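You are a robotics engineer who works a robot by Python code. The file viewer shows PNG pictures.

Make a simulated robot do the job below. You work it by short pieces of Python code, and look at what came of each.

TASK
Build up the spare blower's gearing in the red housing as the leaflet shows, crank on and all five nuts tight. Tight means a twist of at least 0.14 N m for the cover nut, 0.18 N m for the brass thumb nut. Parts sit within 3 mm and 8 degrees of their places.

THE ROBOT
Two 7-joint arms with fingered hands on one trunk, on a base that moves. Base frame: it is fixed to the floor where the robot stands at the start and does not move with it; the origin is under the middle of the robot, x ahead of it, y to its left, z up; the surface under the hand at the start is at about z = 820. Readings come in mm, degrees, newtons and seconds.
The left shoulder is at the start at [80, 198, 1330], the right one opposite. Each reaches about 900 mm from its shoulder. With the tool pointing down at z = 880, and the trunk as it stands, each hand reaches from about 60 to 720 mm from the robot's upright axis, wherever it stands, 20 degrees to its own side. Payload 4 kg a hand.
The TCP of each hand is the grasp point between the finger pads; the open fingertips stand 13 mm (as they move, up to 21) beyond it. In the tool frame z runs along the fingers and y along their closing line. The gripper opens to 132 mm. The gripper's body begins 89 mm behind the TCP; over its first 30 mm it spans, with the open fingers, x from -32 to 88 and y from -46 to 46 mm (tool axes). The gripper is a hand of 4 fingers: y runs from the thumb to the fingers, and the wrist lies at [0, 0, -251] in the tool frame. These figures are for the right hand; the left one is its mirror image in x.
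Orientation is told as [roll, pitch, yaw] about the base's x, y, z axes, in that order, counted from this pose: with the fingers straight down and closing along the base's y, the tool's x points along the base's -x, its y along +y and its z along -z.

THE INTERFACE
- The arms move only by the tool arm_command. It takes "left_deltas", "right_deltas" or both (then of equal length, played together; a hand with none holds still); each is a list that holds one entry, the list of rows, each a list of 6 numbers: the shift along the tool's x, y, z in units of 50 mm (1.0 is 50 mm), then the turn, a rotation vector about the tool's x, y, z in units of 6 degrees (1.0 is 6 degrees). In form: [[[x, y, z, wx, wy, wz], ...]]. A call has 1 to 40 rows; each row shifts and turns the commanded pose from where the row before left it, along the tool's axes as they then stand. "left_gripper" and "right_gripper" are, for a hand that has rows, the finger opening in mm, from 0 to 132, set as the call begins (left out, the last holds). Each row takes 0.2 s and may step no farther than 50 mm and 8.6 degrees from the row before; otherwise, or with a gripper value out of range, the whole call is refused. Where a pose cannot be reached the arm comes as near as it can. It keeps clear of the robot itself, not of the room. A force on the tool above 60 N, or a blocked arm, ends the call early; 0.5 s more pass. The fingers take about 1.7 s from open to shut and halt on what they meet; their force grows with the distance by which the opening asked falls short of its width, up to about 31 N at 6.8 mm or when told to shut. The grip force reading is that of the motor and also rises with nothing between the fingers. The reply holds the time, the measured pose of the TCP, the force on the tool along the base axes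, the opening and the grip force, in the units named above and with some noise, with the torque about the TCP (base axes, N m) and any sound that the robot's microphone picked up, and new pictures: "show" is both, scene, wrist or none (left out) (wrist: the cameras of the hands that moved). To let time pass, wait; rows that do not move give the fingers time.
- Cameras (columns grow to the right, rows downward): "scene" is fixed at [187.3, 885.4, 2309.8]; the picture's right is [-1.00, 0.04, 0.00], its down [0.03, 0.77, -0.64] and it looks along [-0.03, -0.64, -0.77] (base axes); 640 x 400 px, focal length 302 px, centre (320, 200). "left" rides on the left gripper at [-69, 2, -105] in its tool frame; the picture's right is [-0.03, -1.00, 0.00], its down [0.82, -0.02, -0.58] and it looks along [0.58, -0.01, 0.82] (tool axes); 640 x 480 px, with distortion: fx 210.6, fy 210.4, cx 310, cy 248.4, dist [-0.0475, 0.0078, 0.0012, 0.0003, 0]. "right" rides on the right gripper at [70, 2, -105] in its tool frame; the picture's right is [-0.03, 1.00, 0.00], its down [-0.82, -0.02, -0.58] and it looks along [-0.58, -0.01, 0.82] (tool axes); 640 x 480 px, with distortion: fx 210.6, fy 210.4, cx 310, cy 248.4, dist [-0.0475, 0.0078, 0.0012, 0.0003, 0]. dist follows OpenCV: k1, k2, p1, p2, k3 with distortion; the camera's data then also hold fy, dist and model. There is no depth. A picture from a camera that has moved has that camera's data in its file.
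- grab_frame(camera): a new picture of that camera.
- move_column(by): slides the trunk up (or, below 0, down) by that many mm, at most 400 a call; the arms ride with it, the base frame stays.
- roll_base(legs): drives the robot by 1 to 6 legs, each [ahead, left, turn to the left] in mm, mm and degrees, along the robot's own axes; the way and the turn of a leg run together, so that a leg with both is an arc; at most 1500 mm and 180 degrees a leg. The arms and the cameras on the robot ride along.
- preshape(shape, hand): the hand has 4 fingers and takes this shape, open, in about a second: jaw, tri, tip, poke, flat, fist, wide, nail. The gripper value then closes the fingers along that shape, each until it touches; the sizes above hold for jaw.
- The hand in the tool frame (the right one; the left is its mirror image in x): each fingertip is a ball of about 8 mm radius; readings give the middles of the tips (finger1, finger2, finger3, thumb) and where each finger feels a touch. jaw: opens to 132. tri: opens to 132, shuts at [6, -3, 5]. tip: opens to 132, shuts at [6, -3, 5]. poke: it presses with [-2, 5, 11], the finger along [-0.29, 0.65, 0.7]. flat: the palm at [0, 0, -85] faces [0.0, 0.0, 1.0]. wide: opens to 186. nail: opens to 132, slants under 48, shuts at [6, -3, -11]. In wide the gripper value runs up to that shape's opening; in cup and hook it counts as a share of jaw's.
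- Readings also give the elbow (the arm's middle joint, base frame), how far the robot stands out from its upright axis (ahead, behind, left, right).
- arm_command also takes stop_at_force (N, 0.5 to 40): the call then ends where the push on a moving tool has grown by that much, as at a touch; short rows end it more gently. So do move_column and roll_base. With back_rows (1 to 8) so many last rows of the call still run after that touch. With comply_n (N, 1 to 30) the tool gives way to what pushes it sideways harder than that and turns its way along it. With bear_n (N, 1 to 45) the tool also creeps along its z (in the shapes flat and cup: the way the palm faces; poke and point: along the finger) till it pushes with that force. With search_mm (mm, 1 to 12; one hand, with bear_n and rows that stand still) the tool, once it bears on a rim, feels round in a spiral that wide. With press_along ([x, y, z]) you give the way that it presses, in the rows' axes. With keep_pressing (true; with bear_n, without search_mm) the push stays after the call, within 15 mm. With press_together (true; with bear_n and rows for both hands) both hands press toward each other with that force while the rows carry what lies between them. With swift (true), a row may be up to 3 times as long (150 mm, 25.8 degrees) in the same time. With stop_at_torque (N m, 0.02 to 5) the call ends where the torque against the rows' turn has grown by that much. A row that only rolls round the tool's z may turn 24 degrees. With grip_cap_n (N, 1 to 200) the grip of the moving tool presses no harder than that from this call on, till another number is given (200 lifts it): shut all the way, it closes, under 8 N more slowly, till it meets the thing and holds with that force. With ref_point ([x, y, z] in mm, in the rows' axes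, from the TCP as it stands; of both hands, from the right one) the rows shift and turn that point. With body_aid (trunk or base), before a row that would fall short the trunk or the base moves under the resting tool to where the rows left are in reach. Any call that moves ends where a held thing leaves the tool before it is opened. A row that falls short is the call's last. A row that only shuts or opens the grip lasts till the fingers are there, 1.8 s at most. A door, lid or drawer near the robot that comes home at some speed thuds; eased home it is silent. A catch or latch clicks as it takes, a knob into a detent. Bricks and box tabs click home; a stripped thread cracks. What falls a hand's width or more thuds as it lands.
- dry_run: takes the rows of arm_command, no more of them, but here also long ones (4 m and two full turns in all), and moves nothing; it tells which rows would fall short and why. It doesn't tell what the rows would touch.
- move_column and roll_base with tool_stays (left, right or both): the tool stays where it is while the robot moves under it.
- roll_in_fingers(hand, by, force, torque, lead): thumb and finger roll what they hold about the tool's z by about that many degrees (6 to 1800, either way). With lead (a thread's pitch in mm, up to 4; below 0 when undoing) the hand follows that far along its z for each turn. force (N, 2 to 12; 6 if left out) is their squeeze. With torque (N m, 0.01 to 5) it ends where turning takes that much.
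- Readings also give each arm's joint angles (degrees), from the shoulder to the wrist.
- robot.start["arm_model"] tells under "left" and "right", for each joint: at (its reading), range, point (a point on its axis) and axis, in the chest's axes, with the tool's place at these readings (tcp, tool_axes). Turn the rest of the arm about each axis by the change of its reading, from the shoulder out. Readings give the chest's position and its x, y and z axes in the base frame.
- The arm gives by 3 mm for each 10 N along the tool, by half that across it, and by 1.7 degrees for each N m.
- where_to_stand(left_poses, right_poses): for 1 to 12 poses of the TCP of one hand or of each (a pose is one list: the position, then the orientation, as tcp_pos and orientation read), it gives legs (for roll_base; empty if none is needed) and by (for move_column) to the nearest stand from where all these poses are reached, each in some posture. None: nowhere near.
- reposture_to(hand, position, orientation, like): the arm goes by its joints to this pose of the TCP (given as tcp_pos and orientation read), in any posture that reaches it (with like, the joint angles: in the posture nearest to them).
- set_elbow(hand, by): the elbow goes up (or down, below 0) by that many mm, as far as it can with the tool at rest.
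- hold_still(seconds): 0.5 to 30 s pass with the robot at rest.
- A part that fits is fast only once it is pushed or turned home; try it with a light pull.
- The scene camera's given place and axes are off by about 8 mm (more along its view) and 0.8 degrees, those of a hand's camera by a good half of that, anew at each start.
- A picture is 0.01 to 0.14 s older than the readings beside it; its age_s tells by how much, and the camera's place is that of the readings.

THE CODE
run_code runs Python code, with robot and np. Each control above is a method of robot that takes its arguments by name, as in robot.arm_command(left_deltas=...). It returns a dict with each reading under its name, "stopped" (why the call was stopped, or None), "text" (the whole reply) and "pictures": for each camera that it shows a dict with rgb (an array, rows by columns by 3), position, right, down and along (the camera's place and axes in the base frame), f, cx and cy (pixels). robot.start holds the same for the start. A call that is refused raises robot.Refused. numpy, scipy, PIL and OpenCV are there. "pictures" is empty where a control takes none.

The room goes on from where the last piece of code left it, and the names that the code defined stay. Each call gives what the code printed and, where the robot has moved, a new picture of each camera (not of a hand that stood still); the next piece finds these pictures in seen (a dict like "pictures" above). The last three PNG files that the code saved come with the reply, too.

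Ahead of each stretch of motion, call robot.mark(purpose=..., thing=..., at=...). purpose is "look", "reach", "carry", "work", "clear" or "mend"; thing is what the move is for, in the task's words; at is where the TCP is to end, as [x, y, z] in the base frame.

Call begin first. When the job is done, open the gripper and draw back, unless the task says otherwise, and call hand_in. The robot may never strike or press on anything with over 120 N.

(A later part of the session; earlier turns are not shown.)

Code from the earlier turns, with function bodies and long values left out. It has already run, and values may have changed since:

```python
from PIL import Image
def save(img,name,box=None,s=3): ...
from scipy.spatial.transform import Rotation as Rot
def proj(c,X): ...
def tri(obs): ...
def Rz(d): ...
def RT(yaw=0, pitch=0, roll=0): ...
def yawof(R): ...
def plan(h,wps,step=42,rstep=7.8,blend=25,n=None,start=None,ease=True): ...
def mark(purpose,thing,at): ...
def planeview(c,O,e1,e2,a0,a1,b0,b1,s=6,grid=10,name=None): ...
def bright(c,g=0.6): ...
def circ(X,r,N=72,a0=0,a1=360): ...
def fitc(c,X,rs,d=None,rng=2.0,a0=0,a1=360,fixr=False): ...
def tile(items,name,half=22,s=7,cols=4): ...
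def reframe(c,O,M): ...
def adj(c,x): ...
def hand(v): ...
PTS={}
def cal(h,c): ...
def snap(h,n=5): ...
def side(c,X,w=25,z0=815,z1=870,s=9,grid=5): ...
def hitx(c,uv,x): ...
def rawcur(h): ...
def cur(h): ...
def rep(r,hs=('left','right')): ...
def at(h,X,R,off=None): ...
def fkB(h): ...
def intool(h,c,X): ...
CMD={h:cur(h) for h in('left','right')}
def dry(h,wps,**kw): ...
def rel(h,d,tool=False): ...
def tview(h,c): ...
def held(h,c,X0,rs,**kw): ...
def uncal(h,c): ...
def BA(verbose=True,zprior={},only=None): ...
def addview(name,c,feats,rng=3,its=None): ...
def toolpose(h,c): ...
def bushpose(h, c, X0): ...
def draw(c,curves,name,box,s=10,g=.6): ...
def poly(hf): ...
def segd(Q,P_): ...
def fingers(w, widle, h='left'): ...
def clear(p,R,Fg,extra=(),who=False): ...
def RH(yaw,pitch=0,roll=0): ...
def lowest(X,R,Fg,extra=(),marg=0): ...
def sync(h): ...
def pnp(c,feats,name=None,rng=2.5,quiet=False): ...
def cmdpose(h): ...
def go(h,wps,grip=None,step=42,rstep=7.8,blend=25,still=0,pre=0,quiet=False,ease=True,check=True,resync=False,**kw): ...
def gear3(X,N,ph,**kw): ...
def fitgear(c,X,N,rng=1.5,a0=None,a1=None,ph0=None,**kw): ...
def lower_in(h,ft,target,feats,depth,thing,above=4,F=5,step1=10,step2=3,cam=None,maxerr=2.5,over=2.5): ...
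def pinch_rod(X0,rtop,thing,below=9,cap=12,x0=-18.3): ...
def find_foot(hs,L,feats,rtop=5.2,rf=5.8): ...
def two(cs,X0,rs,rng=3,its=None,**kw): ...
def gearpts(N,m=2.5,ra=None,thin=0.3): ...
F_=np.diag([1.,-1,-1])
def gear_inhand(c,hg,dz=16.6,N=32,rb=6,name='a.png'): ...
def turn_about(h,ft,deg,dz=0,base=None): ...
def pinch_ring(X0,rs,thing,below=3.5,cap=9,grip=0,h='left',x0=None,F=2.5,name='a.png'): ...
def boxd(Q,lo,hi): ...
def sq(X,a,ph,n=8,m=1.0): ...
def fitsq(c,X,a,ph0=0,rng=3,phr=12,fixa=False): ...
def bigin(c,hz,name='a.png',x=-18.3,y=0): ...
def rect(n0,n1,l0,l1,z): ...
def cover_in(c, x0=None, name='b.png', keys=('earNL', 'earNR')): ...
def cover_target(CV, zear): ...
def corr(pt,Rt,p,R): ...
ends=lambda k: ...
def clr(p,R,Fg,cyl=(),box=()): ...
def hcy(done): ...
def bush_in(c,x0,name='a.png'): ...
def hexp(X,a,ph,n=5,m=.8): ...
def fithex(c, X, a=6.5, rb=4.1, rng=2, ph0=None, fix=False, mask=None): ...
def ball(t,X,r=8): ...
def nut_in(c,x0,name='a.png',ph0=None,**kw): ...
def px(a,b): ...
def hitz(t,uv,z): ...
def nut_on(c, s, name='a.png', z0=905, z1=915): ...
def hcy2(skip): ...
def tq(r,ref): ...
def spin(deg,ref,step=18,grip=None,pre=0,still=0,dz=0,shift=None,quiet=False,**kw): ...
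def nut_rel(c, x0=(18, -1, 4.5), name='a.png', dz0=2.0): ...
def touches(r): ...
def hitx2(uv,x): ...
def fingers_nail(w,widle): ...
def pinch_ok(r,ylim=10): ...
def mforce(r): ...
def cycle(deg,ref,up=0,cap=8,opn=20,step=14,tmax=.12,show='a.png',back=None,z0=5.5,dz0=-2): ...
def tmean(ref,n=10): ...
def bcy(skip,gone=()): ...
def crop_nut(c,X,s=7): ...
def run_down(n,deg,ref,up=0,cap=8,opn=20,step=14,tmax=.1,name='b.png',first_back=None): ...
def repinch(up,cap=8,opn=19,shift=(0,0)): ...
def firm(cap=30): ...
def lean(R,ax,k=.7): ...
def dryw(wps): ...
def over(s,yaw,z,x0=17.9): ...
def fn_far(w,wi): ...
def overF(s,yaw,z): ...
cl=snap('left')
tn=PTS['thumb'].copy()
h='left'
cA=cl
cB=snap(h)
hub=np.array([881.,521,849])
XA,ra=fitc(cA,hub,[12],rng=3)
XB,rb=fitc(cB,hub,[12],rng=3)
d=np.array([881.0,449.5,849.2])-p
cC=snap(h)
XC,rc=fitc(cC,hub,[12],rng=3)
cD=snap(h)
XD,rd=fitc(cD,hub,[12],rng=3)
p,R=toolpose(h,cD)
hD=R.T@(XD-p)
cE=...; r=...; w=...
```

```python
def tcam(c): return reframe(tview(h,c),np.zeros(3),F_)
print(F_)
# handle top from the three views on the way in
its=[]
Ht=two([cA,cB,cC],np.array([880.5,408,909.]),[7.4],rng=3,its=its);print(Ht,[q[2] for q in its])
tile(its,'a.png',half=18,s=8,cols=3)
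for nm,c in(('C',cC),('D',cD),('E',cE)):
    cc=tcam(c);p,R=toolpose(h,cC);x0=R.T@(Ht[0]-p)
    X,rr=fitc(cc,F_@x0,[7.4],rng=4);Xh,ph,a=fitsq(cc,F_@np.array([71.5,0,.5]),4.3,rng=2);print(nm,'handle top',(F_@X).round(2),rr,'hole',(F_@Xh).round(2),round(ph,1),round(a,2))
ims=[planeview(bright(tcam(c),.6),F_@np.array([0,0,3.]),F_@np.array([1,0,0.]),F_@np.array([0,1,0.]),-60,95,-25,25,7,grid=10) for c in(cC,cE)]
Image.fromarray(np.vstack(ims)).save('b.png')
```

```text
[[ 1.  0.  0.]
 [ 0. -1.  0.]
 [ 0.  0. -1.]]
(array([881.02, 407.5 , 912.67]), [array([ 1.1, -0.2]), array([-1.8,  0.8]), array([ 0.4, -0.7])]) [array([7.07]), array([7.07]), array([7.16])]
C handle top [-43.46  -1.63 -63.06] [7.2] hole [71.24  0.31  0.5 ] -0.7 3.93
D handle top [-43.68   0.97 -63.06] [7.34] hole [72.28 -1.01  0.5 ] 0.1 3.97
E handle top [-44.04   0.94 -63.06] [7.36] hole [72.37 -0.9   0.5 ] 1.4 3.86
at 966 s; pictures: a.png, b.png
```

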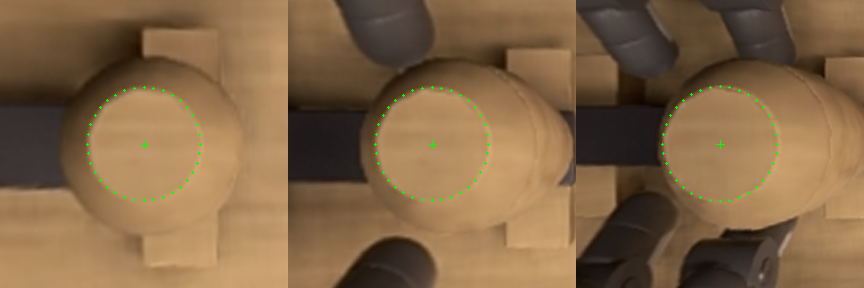

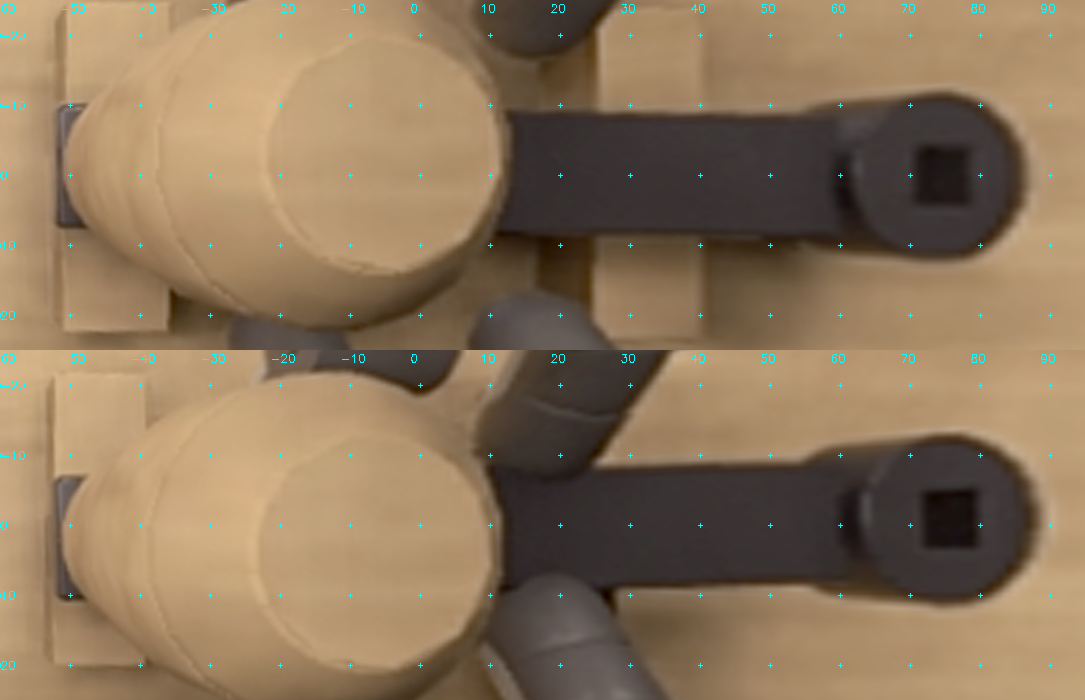

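```python
hubT=np.array([69.5,-.9,-1.5]);fb=hubT+[0,0,10]
shT=np.array([637.7,151.5,938.6])
Rk=RT(90.4);pK=at(h,shT+[0,0,18],Rk,fb);print(pK)
p0,R0=CMD[h]
wps=[(p0+[-6,-4,45],R0,20),(np.array([815,395,955.]),RT(232),45),(np.array([715,300,980.]),RT(160),45),(pK+[12,8,10],RT(102),10),(pK,Rk)]
dry(h,wps);dry(h,wps+[(pK-[0,0,40],Rk)])
```

```text
[636.31 220.99 965.1 ]
26 rows: every row is in reach
26 rows: every row is in reach
at 966 s; pictures: scene
```

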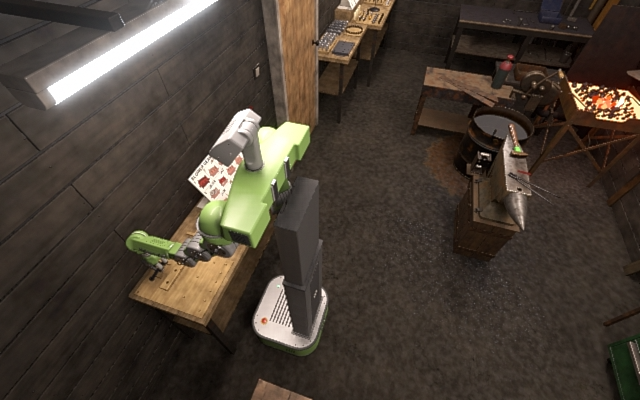

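```python
mark('carry','crank',pK)
r=go(h,wps,still=1)
cF=snap(h);cc=tcam(cF);Xh,ph,a=fitsq(cc,F_@np.array([72,-1,.5]),4.0,rng=2);print(F_@Xh,ph,a)
save(bright(cF,.7)['rgb'],'a.png',(230,240,390,380),6)
```

```text
t 971.5 stopped None
 left p [634.3 219.7 965.5] (raw [ 1.2  1.4 -0.4]) ori [-0.3  0.  90.5] F [-0.3 -0.7 -2. ] T [-0.01 -0.    0.01] w 12.7 gf 19.6 q [-40  -4  25  94 113 156 -27]
 | left_touch: [[-18.7, 9.6, 5.9], [17.9, 8.9, 4.5], [19.0, -8.4, 5.2], [-17.9, -8.2, 5.1]]
 | stops so far: 1
  cmd [636.3 221.  965.1]
[72.28 -1.15  0.5 ] 1.445148729106669 3.8883648462191793
at 971 s; pictures: scene, left, a.png
```

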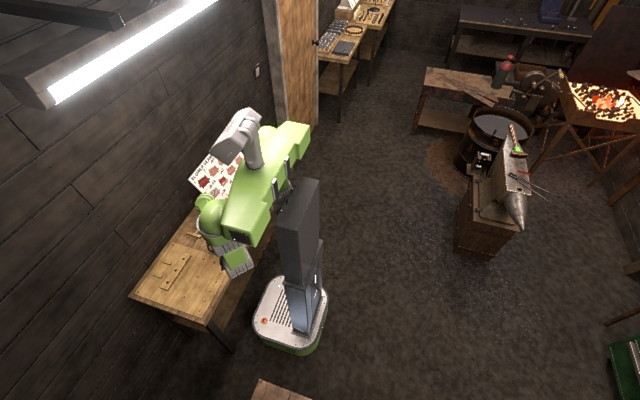

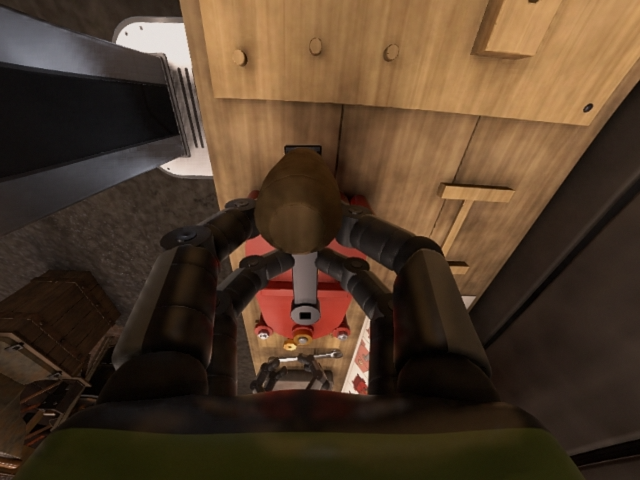

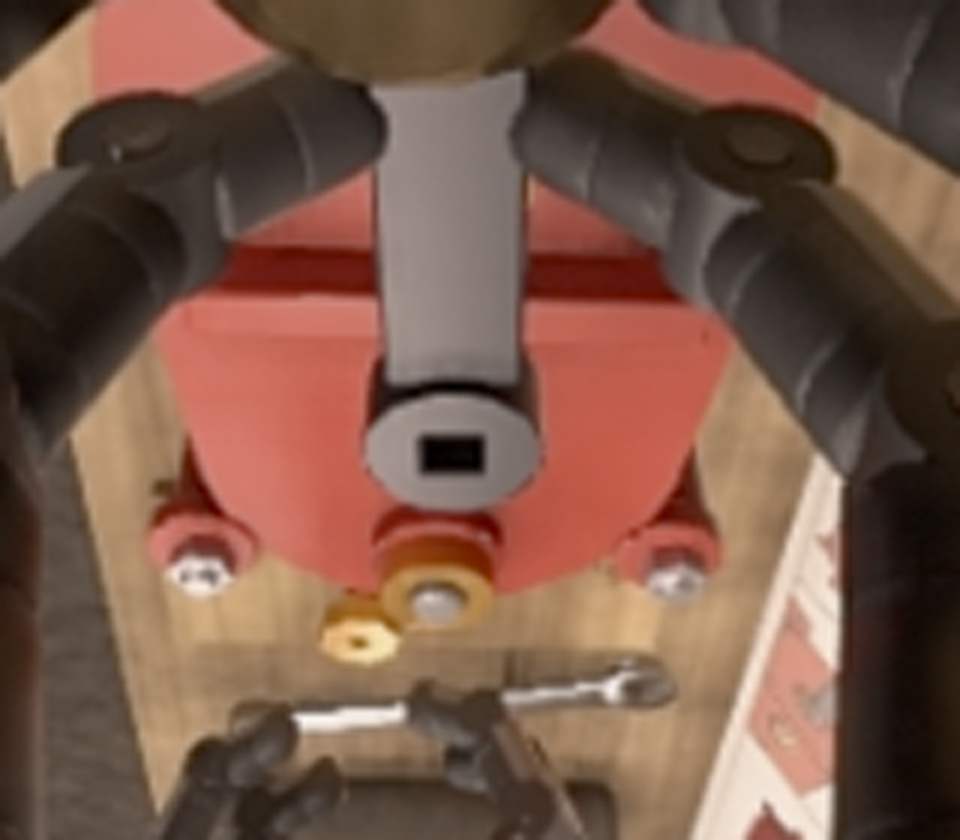

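```python
h='right'
c=snap(h);X,rr=fitc(c,tn,[3.2],rng=3);p,R=toolpose(h,c);tt=R.T@(X-p);print(tt)
d=tt-[-18,0,-14.2]
w=rel(h,d,True);mark('reach','brass thumb nut',w[0])
r=go(h,[rel(h,(d[0],d[1],d[2]*.4),True),w],step=8,blend=3,stop_at_force=3,still=1)
c=snap(h);hs,rr,it=held(h,c,(-18,0,-14.2),[3.2],rng=3);print(hs,rr)
save(bright(c,.8)['rgb'],'a.png',(260,240,380,320),8)
```

```text
[-20.08  -1.2   16.48]
t 973.4 stopped None
 right p [ 620.2 -132.8  827.4] (raw [-1.9  0.8 -0.9]) ori [  0.    0.1 111.1] F [0.1 0.6 1. ] T [ 0.03  0.01 -0.01] w 36.0 gf 0.1 q [ 36 -14  25  81 144 112 -93]
 | left_touch: [[-19.2, 11.1, 4.3], [18.1, 9.4, 5.1], [19.2, -8.7, 4.6], [-17.8, -6.7, 4.3]]
 | stops so far: 1
  cmd [ 619.7 -130.7  827.3]
[-18.23   0.21 -14.2 ] [3.36]
at 973 s; pictures: scene, right, a.png
```

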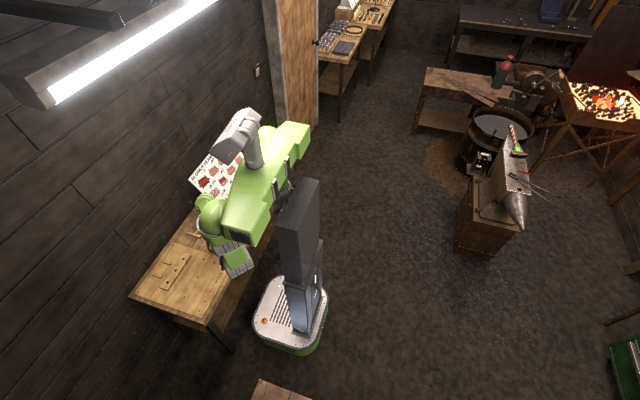

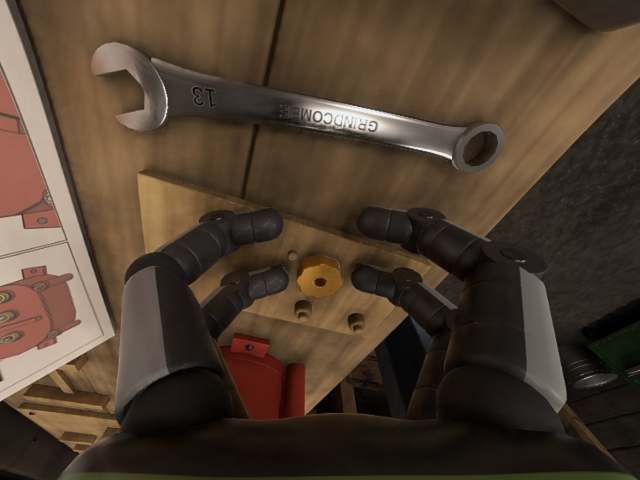

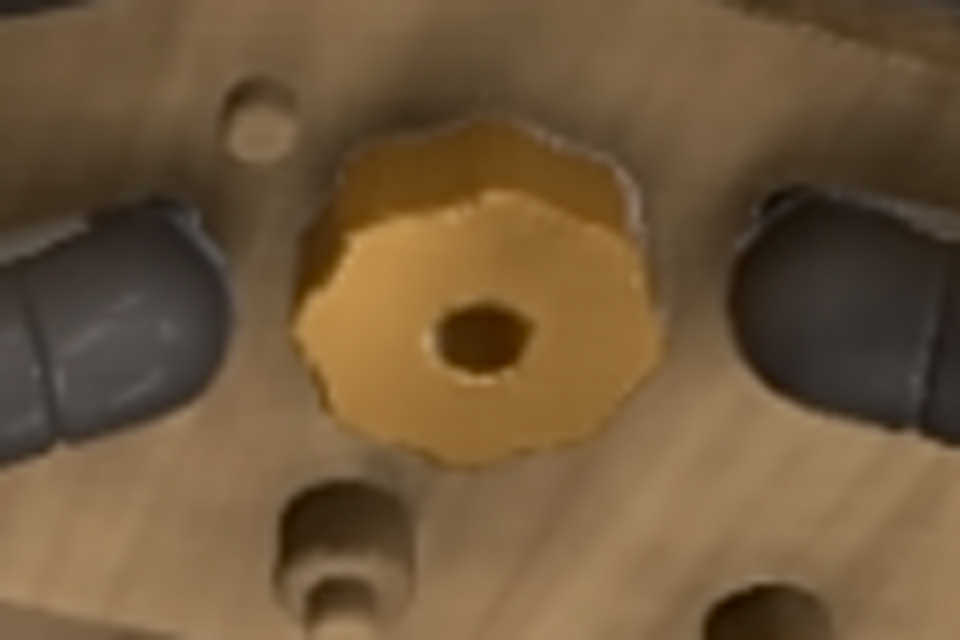

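```python
r=go(h,[],grip=0,still=4,grip_cap_n=7);print(r['right_fingertips'])
c=snap(h);hs,rr,it=held(h,c,(-18,0,-14.2),[3.2],rng=3);print(hs,rr)
save(bright(c,.8)['rgb'],'a.png',(260,240,380,320),8)
t=[q for q in r['right_touch'] if q]
if len(t)==2 and abs(t[0][0]-t[1][0])<5 and abs(hs[0]+18)<2.5:
    w=rel(h,(0,0,16));mark('carry','brass thumb nut',w[0])
    r=go(h,[w],step=6,still=1,stop_at_force=6)
    c=snap(h);hs,rr,it=held(h,c,(-18,0,-14.2),[3.2],rng=3);print(hs,rr)
    save(bright(c,.8)['rgb'],'b.png',(260,240,380,320),8)
```

```text
t 979.1 stopped None
 right p [ 620.1 -132.7  827.3] (raw [-1.9  0.8 -0.9]) ori [  0.    0.1 111.1] F [-0.3  0.5 -0.4] T [-0.02 -0.02 -0.02] w 7.7 gf 7.3 q [ 36 -14  25  81 144 112 -93]
 | left_mean force: [-0.01, 0.03, -1.4]
 | left_touch: [[-18.3, 10.8, 5.0], [17.9, 8.9, 5.4], [18.8, -9.1, 4.8], [-18.3, -6.7, 4.3]]
 | right_mean force: [0.07, -0.1, -0.17]
 | right_touch: [-, [-17.3, 12.7, -10.8], [-16.7, -12.4, -10.7], -]
 | stops so far: 1
  cmd [ 619.7 -130.7  827.3]
[[17.7, 4.5, -11.4], [-18.2, 19.4, -11.2], [-17.6, -19.2, -9.8], [18.5, -8.0, -11.3]]
[-18.06   0.23 -14.2 ] [3.42]
t 981.1 stopped None
 right p [ 619.1 -133.7  842.5] (raw [-1.8  1.7 -0. ]) ori [  0.1   0.1 111.2] F [-0.6 -0.3 -0.5] T [-0.02  0.02 -0.02] w 7.7 gf 7.6 q [ 36 -15  27  82 142 115 -95]
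 | left_touch: [[-18.1, 11.1, 5.2], [18.0, 10.5, 4.5], [19.6, -8.2, 4.8], [-17.9, -7.0, 3.8]]
 | right_touch: [-, [-16.6, 12.8, -11.3], [-17.4, -12.8, -10.2], -]
 | stops so far: 1
  cmd [ 619.7 -130.7  843.3]
[-18.07   0.24 -14.2 ] [3.43]
at 982 s; pictures: scene, right, a.png, b.png
```

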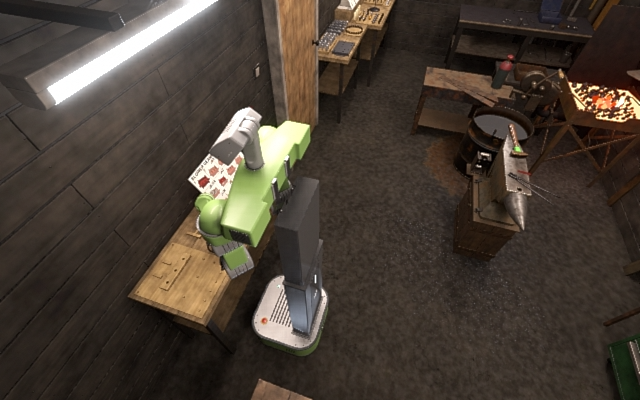

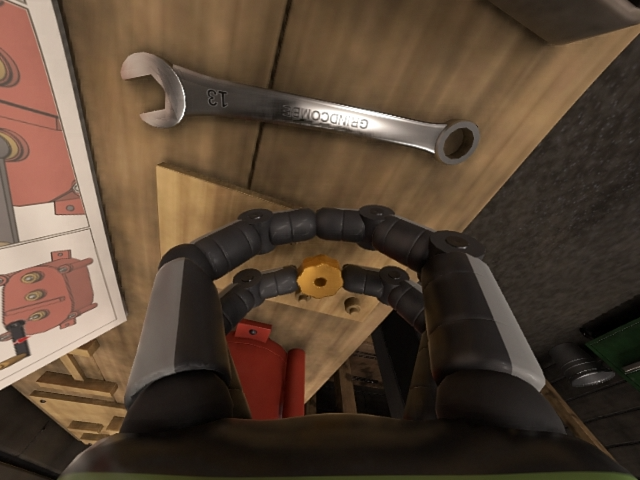

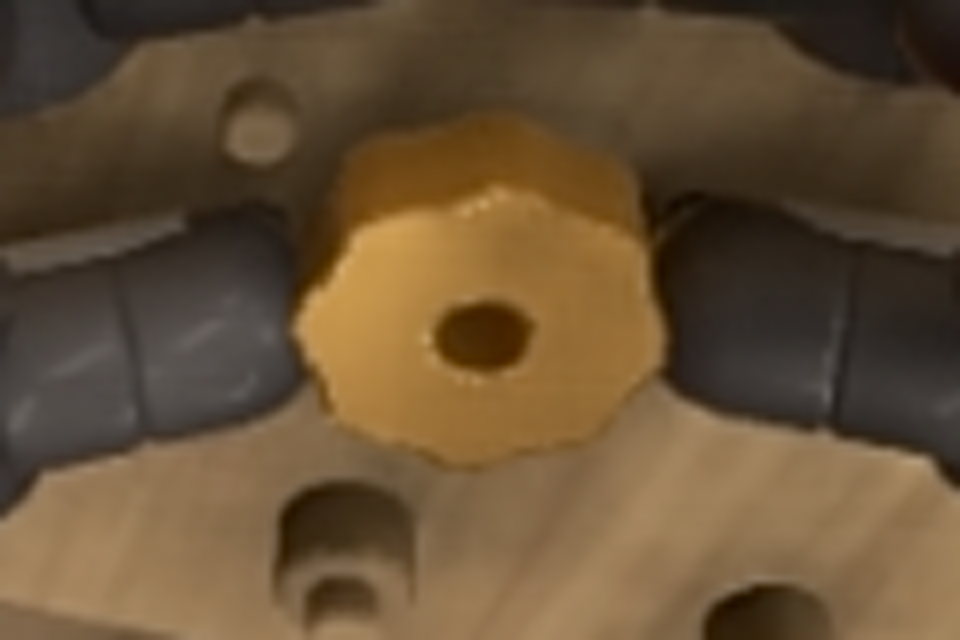

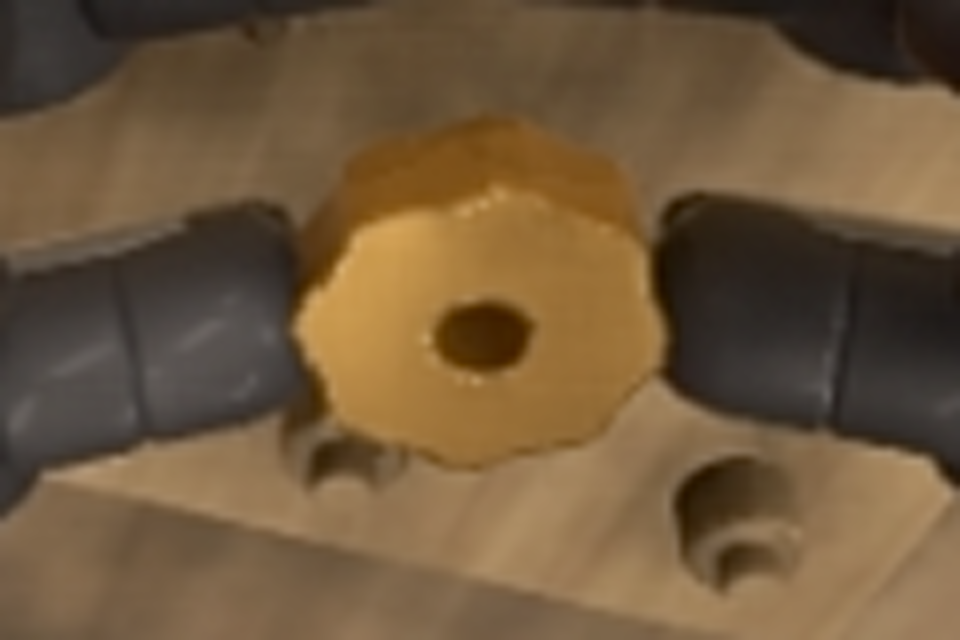

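```python
tnT=hs.copy()
pW=np.array([733,96.5,946.]);RW=RT(150)
wps=[(np.array([624,-122,905.]),RT(114),25),(np.array([680,-20,950.]),RT(130),40),(pW,RW)]
dry(h,wps)
mark('carry','brass thumb nut',pW)
r=go(h,wps,still=1)
cR=snap(h);save(bright(cR,.7)['rgb'],'a.png',(240,270,400,400),6)
```

```text
9 rows: every row is in reach
t 986.3 stopped None
 right p [734.2  92.8 945.9] (raw [-0.6  1.2  0. ]) ori [ -0.1   0.3 149.4] F [-0.1 -0.1  0.1] T [ 0.03 -0.03  0.04] w 7.7 gf 6.7 q [  -4  -11   41   78  127  138 -107]
 | left_touch: [[-19.2, 11.5, 5.4], [18.3, 10.8, 4.4], [19.0, -7.1, 4.7], [-18.0, -7.4, 4.1]]
 | right_touch: [-, [-17.1, 13.2, -11.0], [-17.0, -13.3, -10.8], -]
 | stops so far: 1
  cmd [733.   96.5 946. ]
at 987 s; pictures: scene, right, a.png
```

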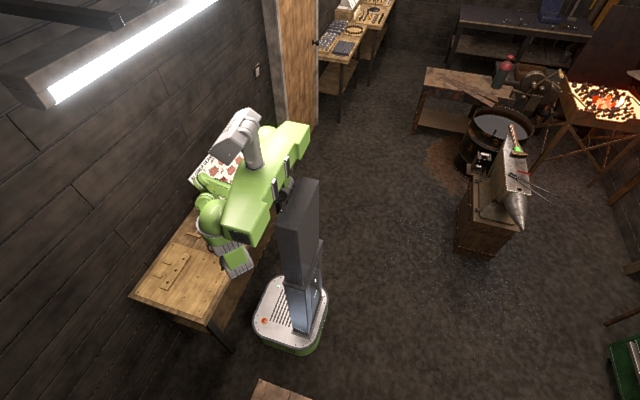

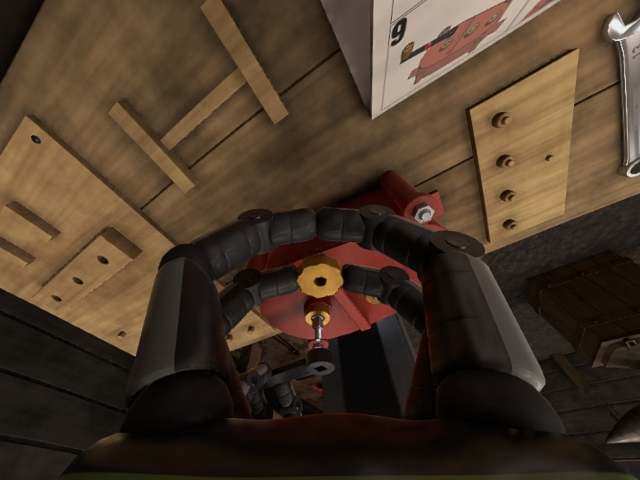

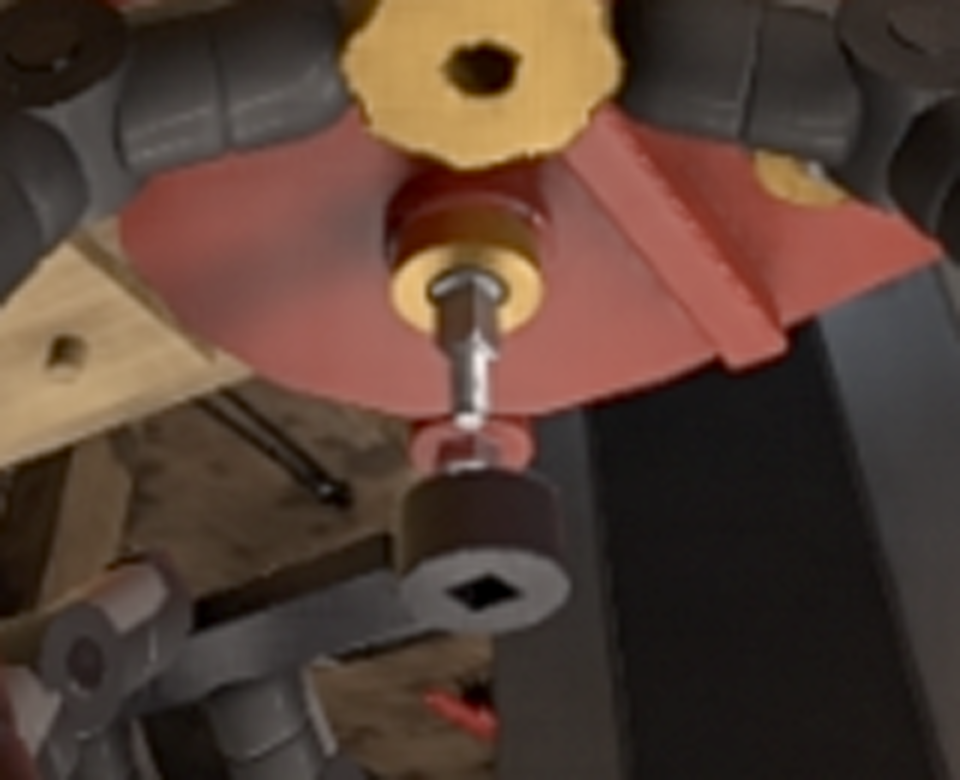

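```python
PTS['nFR']=np.append(PTS['studFR'][:2],910.5)
for i,n_ in enumerate((569.1,610.8,652.6,694.2)): PTS['pg%d'%i]=np.array([n_,(-79,-79.3,-79.6,-79.6)[i],840.])
cR2,o=pnp(cR,[('tL',[12.5]),('eFR',[13],dict(a0=-140,a1=30)),('nFR',[3.1])],name='c.png',rng=3)
cF=snap('left')
cF2,o=pnp(cF,[('tR',[12.5]),('eNR',[13]),('eFR',[13])],name='b.png',rng=3)
pl,Rl=toolpose('left',cF2);H0=pl+Rl@hubT;print('from left pose',H0)
XL,phL,aL=fitsq(cF2,H0,4,rng=2.5);XR,phR,aR=fitsq(cR2,H0,4,rng=4);print(XL,phL,aL,XR,phR,aR)
H,res=tri([(cF2,*proj(cF2,XL)[0]),(cR2,*proj(cR2,XR)[0])]);print(H,res,'in left tool',Rl.T@(H-pl))
u=proj(cR2,shT)[0].astype(int)
draw(cR2,[circ(H,11.7),circ(H-[0,0,14],11.7),sq(H,4,1.8)[0],circ(shT,3,16),circ(PTS['tL'],12.5),sq(shT-[0,0,10.6],4,1.8)[0]],'a.png',(u[0]-35,u[1]-40,u[0]+35,u[1]+45),11,.7)
```

```text
pnp shift [ 0.36 -0.01  0.84] rot [-0.01 -0.01  0.03] {'tL': [-0.2, 0.1], 'eFR': [3.6, -6.3], 'nFR': [-0.5, 0.9]}
pnp shift [1.08 0.46 0.28] rot [ 0.    0.06 -0.06] {'tR': [0.0, 0.0], 'eNR': [-0.2, 0.2], 'eFR': [0.5, -0.2]}
from left pose [637.1  151.16 967.22]
[637.22 153.51 967.22] 2.3452832545806332 3.8088937623506456 [641.07 147.96 967.22] 2.6931067567232665 3.655740386568068
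[637.18 150.32 964.95] [array([-0.1,  0.2]), array([-0.2, -0.2])] in left tool [70.34 -0.96  0.77]
at 989 s; pictures: c.png, b.png, a.png
```

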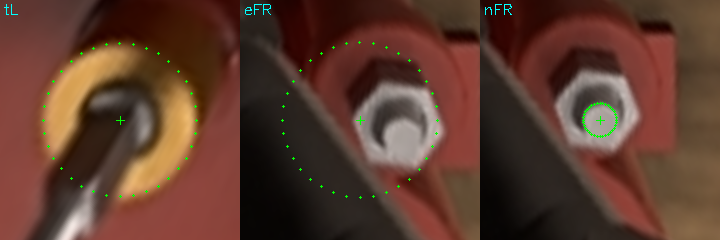

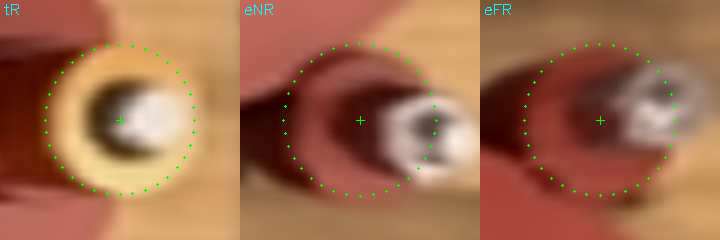

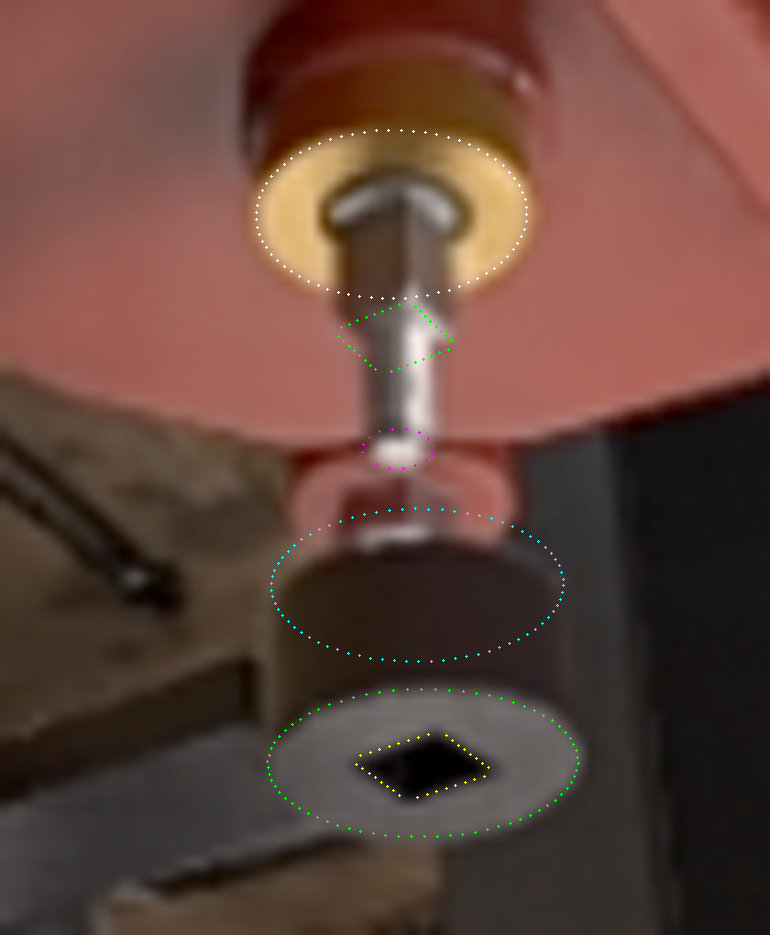

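```python
h='left'
cc=tcam(cF)
for x0 in (70.5,72.3):
    Xh,ph,a=fitsq(cc,F_@np.array([x0,-1,.5]),4.0,rng=1.5);print(F_@Xh,ph,a)
Xc,rc=fitc(cc,F_@np.array([72,-1,.5]),[11.8],rng=2,a0=-100,a1=100);print(F_@Xc,rc)
im=planeview(bright(cc,.7),F_@np.array([0,0,.5]),F_@np.array([1,0,0.]),F_@np.array([0,1,0.]),50,95,-20,20,16,grid=10,name='a.png')
```

```text
[69.75 -1.08  0.5 ] 1.7004312623979503 3.883146537174902
[69.75 -1.08  0.5 ] 1.6919809832469637 3.886493175558042
[70.2  -1.52  0.5 ] [11.48]
at 989 s; pictures: a.png
```

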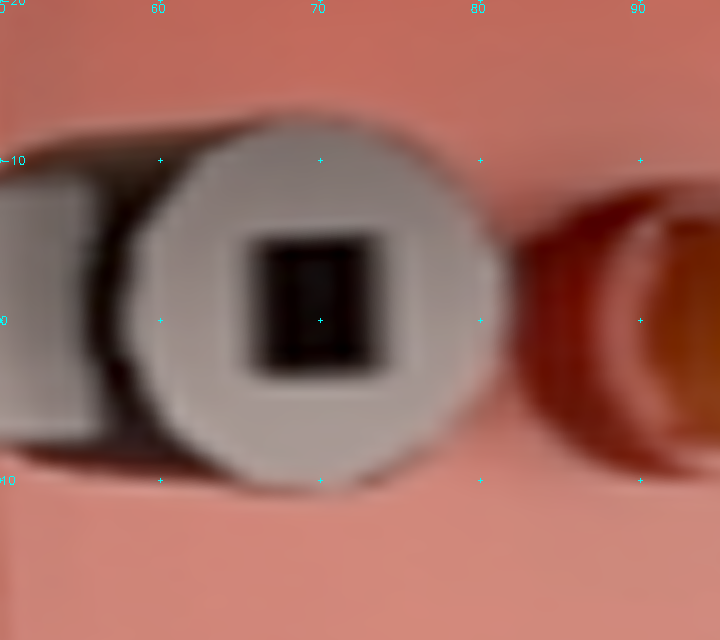

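```python
def hub_now(H0,name='a.png',n=2):
    cl=snap('left',n);cr=snap('right',n)
    cr2,o=pnp(cr,[('tL',[12.5]),('nFR',[3.1])],rng=3,quiet=True)
    XR,phR,aR=fitsq(cr2,H0,3.8,rng=3,fixa=True)
    cc=tcam(cl);Xh,ph,a=fitsq(cc,F_@np.array([69.7,-1,.5]),3.9,rng=2.2);X2,r2=fitc(cc,F_@np.array([-43.5,1,-63.06]),[7.3],rng=3)
    cl2,o=pnp(cl,[('tR',[12.5]),('eNR',[13]),('eFR',[13])],rng=3,quiet=True);pl,Rl=toolpose('left',cl2)
    XL=pl+Rl@(F_@Xh)
    H,res=tri([(cl2,*proj(cl2,XL)[0]),(cr2,*proj(cr2,XR)[0])]);print('hub',H.round(2),res,'in hand',(F_@Xh).round(2),'handle',(F_@X2).round(2),'ang',round(ph+yawof(Rl)[2]-90,1),round(phR,1))
    u=proj(cr2,shT)[0].astype(int)
    draw(cr2,[circ(H,11.7),circ(H-[0,0,11.3],11.7),sq(H,4,1.8)[0],circ(shT,3,16),circ(PTS['tL'],12.5)],name,(u[0]-35,u[1]-40,u[0]+35,u[1]+35),11,.7)
    return H
d=np.array([637.75,151.5,938.6+11.3+2.5])-H
w=rel(h,d);mark('carry','crank',w[0])
r=go(h,[w],step=6,still=1,stop_at_force=4)
H=hub_now(H+d)
```

```text
t 990.9 stopped None
 left p [635.5 220.9 952.1] (raw [ 0.6  1.  -0.2]) ori [-0.1  0.  90.6] F [ 0.2  0.4 -1.8] T [ 0.04  0.   -0.01] w 12.7 gf 20.1 q [-39  -3  22  95 117 151 -23]
 | left_touch: [[-18.6, 11.2, 5.4], [17.4, 9.8, 4.5], [19.2, -8.1, 5.3], [-18.5, -6.4, 4.5]]
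 | right_touch: [-, [-16.8, 13.1, -11.2], [-17.0, -13.4, -10.7], -]
 | stops so far: 1
  cmd [636.9 222.2 952.6]
hub [637.48 151.49 952.22] [array([ 0., -0.]), array([ 0., -0.])] in hand [69.76 -1.08  0.5 ] handle [-41.59   3.82 -63.06] ang 2.3 5.3
at 992 s; pictures: scene, left, a.png
```

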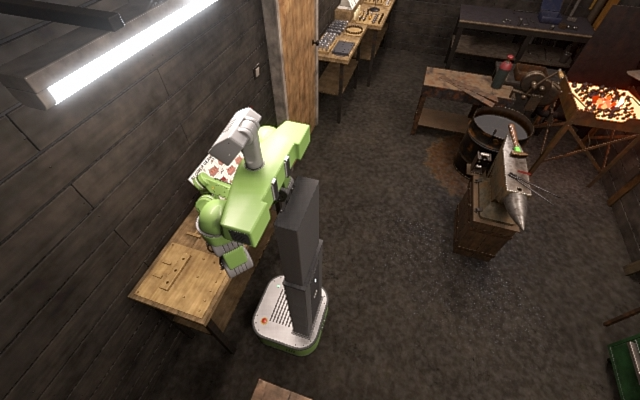

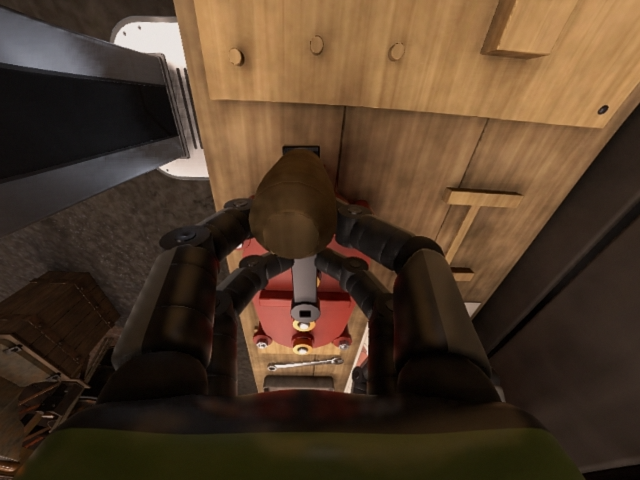

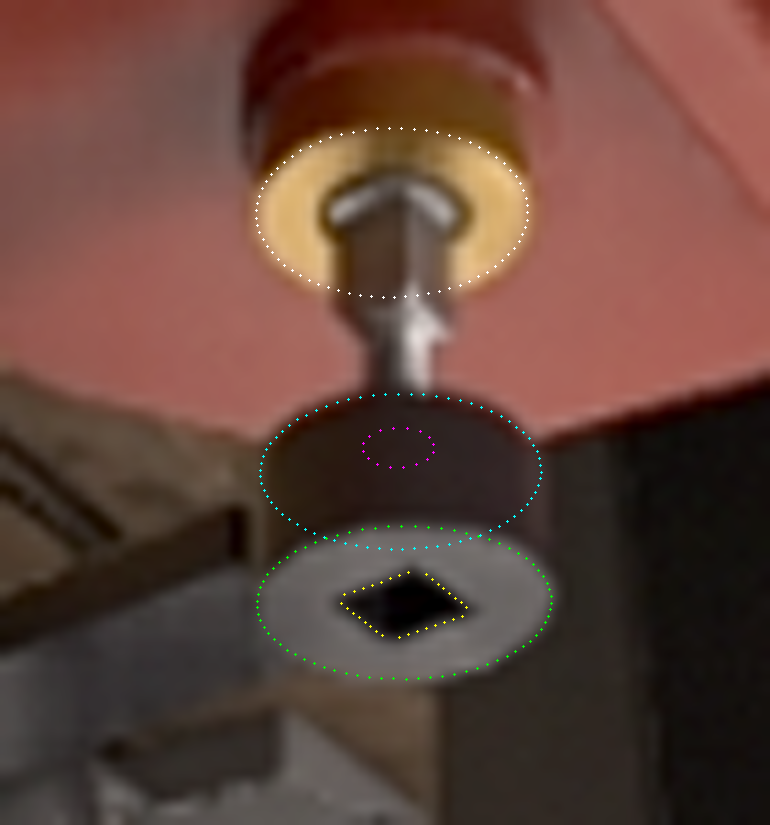

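```python
hb=np.array([70.1,-1.3,11.8]);p0,R0=CMD[h];Xb=p0+R0@hb
axc=np.array([-.022,-.032,1.]);axc/=np.linalg.norm(axc)
R1=Rz(-.4)@lean(R0,axc,1.)
def ph_(dz,R): return (Xb+[.25,0,dz]-R@hb,R)
wps=[ph_(-1.5,R1)+(1,),ph_(-25.5,R1)]
mark('work','crank',wps[-1][0])
r=go(h,wps,step=3,blend=1,stop_at_force=4.5,ease=False,still=1)
H=hub_now(np.array([637.7,151.5,952.2+(CMD[h][0]+CMD[h][1]@hb-Xb)[2]]))
```

```text
t 994.8 stopped None
 left p [636.8 222.5 926.4] (raw [ 0.4 -0.7  1. ]) ori [ 1.4  1.1 90.1] F [ 1.7 -0.5  0.7] T [-0.09 -0.   -0.01] w 12.7 gf 20.2 q [-38   0  16  94 125 143 -18]
 | left_touch: [[-19.1, 10.9, 5.0], [18.0, 9.7, 5.2], [19.2, -8.1, 5.1], [-18.9, -6.6, 3.6]]
 | right_touch: [-, [-16.6, 12.6, -11.1], [-17.5, -13.2, -11.2], -]
 | stops so far: 1
  cmd [638.  222.4 925.5]
hub [638.86 151.42 928.09] [array([ 0.1, -0. ]), array([0., 0.])] in hand [71.35 -1.79  0.5 ] handle [-43.22   3.79 -63.06] ang 2.0 2.1
at 995 s; pictures: scene, left, a.png
```

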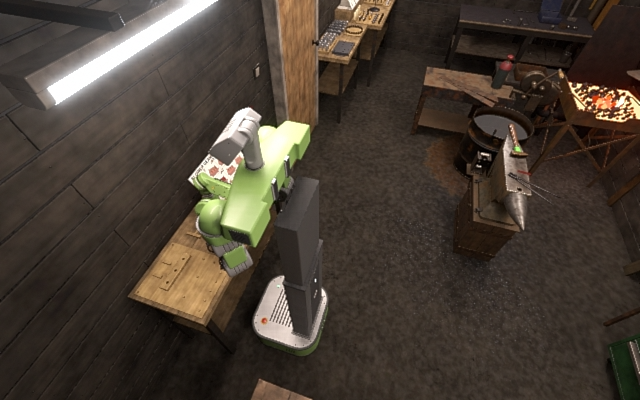

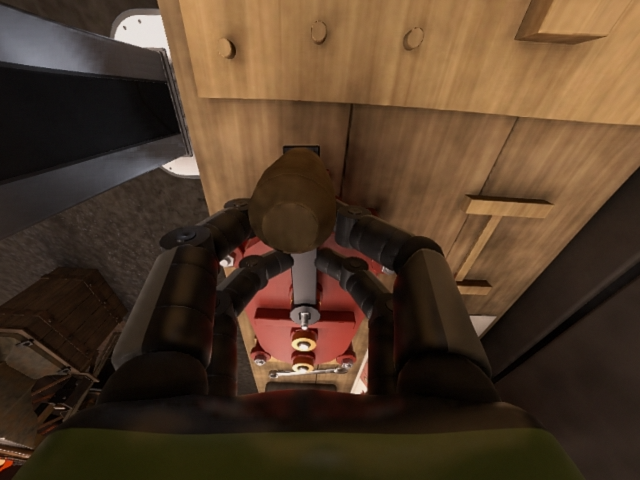

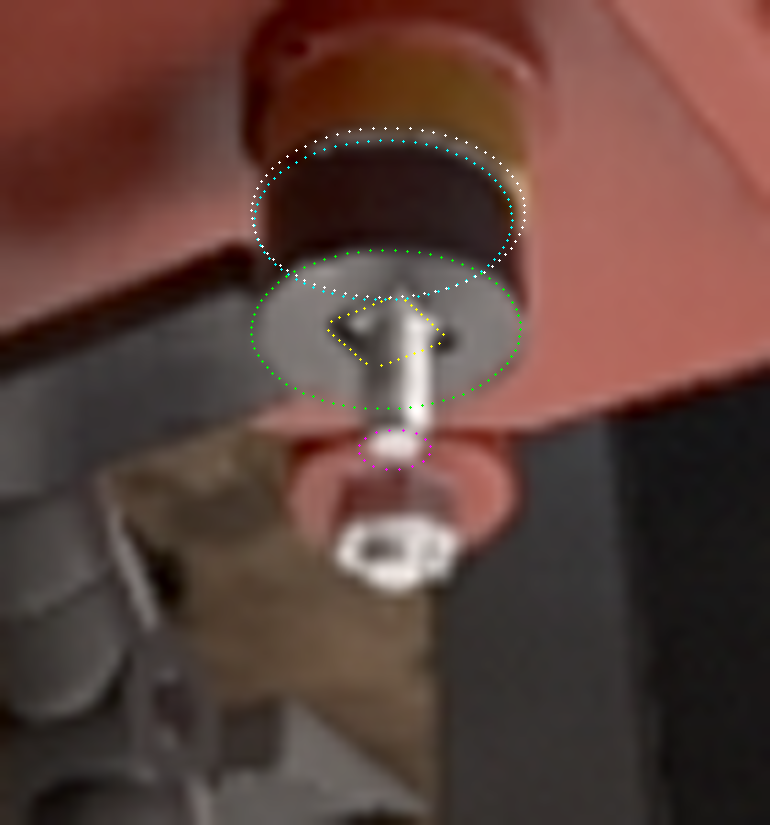

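```python
cl=snap('left',2);cl2,o=pnp(cl,[('tR',[12.5]),('tM',[12.5]),('eNR',[13]),('eFR',[13])],rng=3);pl,Rl=toolpose('left',cl2)
Hh=pl+Rl@np.array([-43.2,3.8,-63.06]);offL=CMD[h][0]-pl;print(Hh,offL)
def RL(th,yaw=91.5): return Rz(yaw-90)@Rot.from_euler('x',-th,degrees=True).as_matrix()@RT(90)
Rh=RL(35);print(Rh.round(2))
Ph=np.array([Hh[0],Hh[1],964.])
pH=Ph-Rh@np.array([18,0,5.])+offL
p0,R0=CMD[h]
wps=[(p0+[-.5,8,16],RL(3),8),((p0+pH)/2+[0,3,10],RL(15),10),(pH,Rh)]
rows,poses=plan(h,wps,18,6,25,start=CMD[h])
for p,R in poses: print((R.T@(Hh+offL-p)).round(0),(R.T@(np.array([Hh[0],Hh[1],950])+offL-p)).round(0))
dry(h,wps)
```

```text
pnp shift [-0.08  0.69  0.49] rot [-0.04 -0.02 -0.05] {'tR': [0.2, -0.2], 'tM': [-0.2, -0.3], 'eNR': [-0.5, 0.9], 'eFR': [0.5, -0.0]}
[634.19 267.74 988.76] [ 1.49 -0.87 -0.94]
[[ 0.02 -1.    0.02]
 [-0.82 -0.03 -0.57]
 [ 0.57 -0.   -0.82]]
[-38.   2. -56.] [-40.   2. -17.]
[-27.   1. -47.] [-30.   1.  -9.]
[-12.   1. -43.] [-19.   1.  -5.]
[  2.   1. -37.] [-9.  1. -0.]
[ 12.   0. -33.] [-2.  0.  3.]
[ 21.   0. -27.] [3. 0. 8.]
[ 29.   0. -19.] [ 8.  0. 14.]
[ 32.   0. -15.] [10.  0. 16.]
6 rows: left hand would fall short: row 6 (row 6: joint 5 at its end (1 is at the shoulder); short by 4.0 mm and 3.0 degrees; another posture of the arm reaches the last pose; with body_aid the robot looks for a place from which the rows are in reach)
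at 999 s; pictures: scene
```

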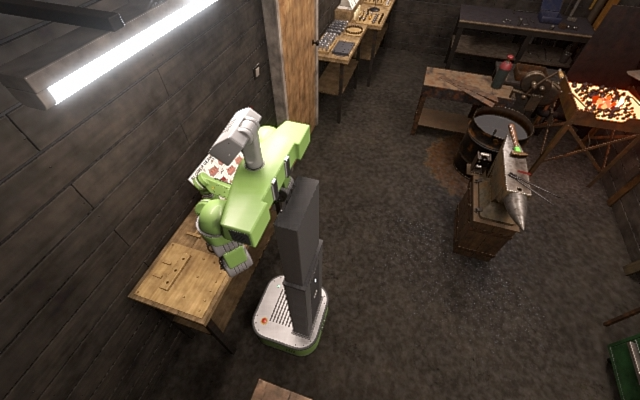

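```python
def RL(th,yaw=91.5,pit=0): return Rot.from_euler('y',-pit,degrees=True).as_matrix()@Rz(yaw-90)@Rot.from_euler('x',-th,degrees=True).as_matrix()@RT(90)
for th,yaw,pit in ((28,91.5,0),(22,91.5,0),(28,105,0),(28,115,0),(30,125,0)):
    Rh=RL(th,yaw,pit);pH=Ph-Rh@np.array([18,0,5.])+offL
    wps=[(p0+[-.5,8,16],RL(3),8),((p0+pH)/2+[0,3,10],RL(th*.45,91.5+(yaw-91.5)*.3),10),(pH,Rh)]
    print(th,yaw,pH.round(0),(pH-Rh[:,2]*251).round(0),end=' ');dry(h,wps)
```

```text
28 91.5 [635. 285. 959.] [ 632.  403. 1181.] 5 rows: every row is in reach
22 91.5 [635. 285. 961.] [ 633.  379. 1194.] 4 rows: every row is in reach
28 105 [631. 284. 959.] [ 600.  398. 1181.] 6 rows: every row is in reach
28 115 [628. 283. 959.] [ 578.  390. 1181.] 6 rows: every row is in reach
30 125 [625. 282. 958.] [ 553.  384. 1176.] 7 rows: every row is in reach
at 1001 s; pictures: scene
```

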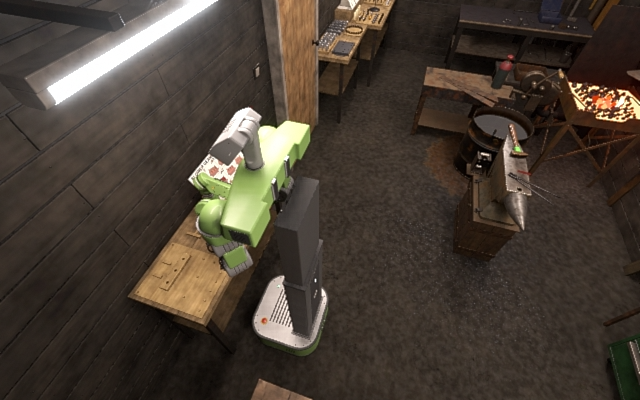

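```python
Rh=RL(27,95);Ph=np.array([634.3,266.,964.]);pH=Ph-Rh@np.array([18,0,5.])+offL
wps=[(p0+[-.5,8,16],RL(3),8),((p0+pH)/2+[0,3,10],RL(12,92.5),10),(pH,Rh)]
mark('reach','crank handle',pH)
r=go(h,wps,grip=44,pre=3,step=18,rstep=6,still=1)
cl=snap('left');cr=snap('right')
save(bright(cl,.7)['rgb'],'a.png',(200,170,420,400),4);save(bright(cr,.7)['rgb'],'b.png',(220,270,380,420),6)
```

```text
t 1004.7 stopped None
 left p [633.5 283.4 959.4] (raw [ 0.   0.8 -0.4]) ori [-0.3 26.8 94.8] F [-0.4 -0.5  0.3] T [-0.03 -0.04  0.  ] w 44.7 gf 0.1 q [-13 -14  13 115 160 129 -21]
 | right_touch: [-, [-16.8, 12.7, -11.6], [-16.7, -13.3, -11.0], -]
 | stops so far: 1
  cmd [634.2 283.4 959.3]
at 1006 s; pictures: scene, left, a.png, b.png
```

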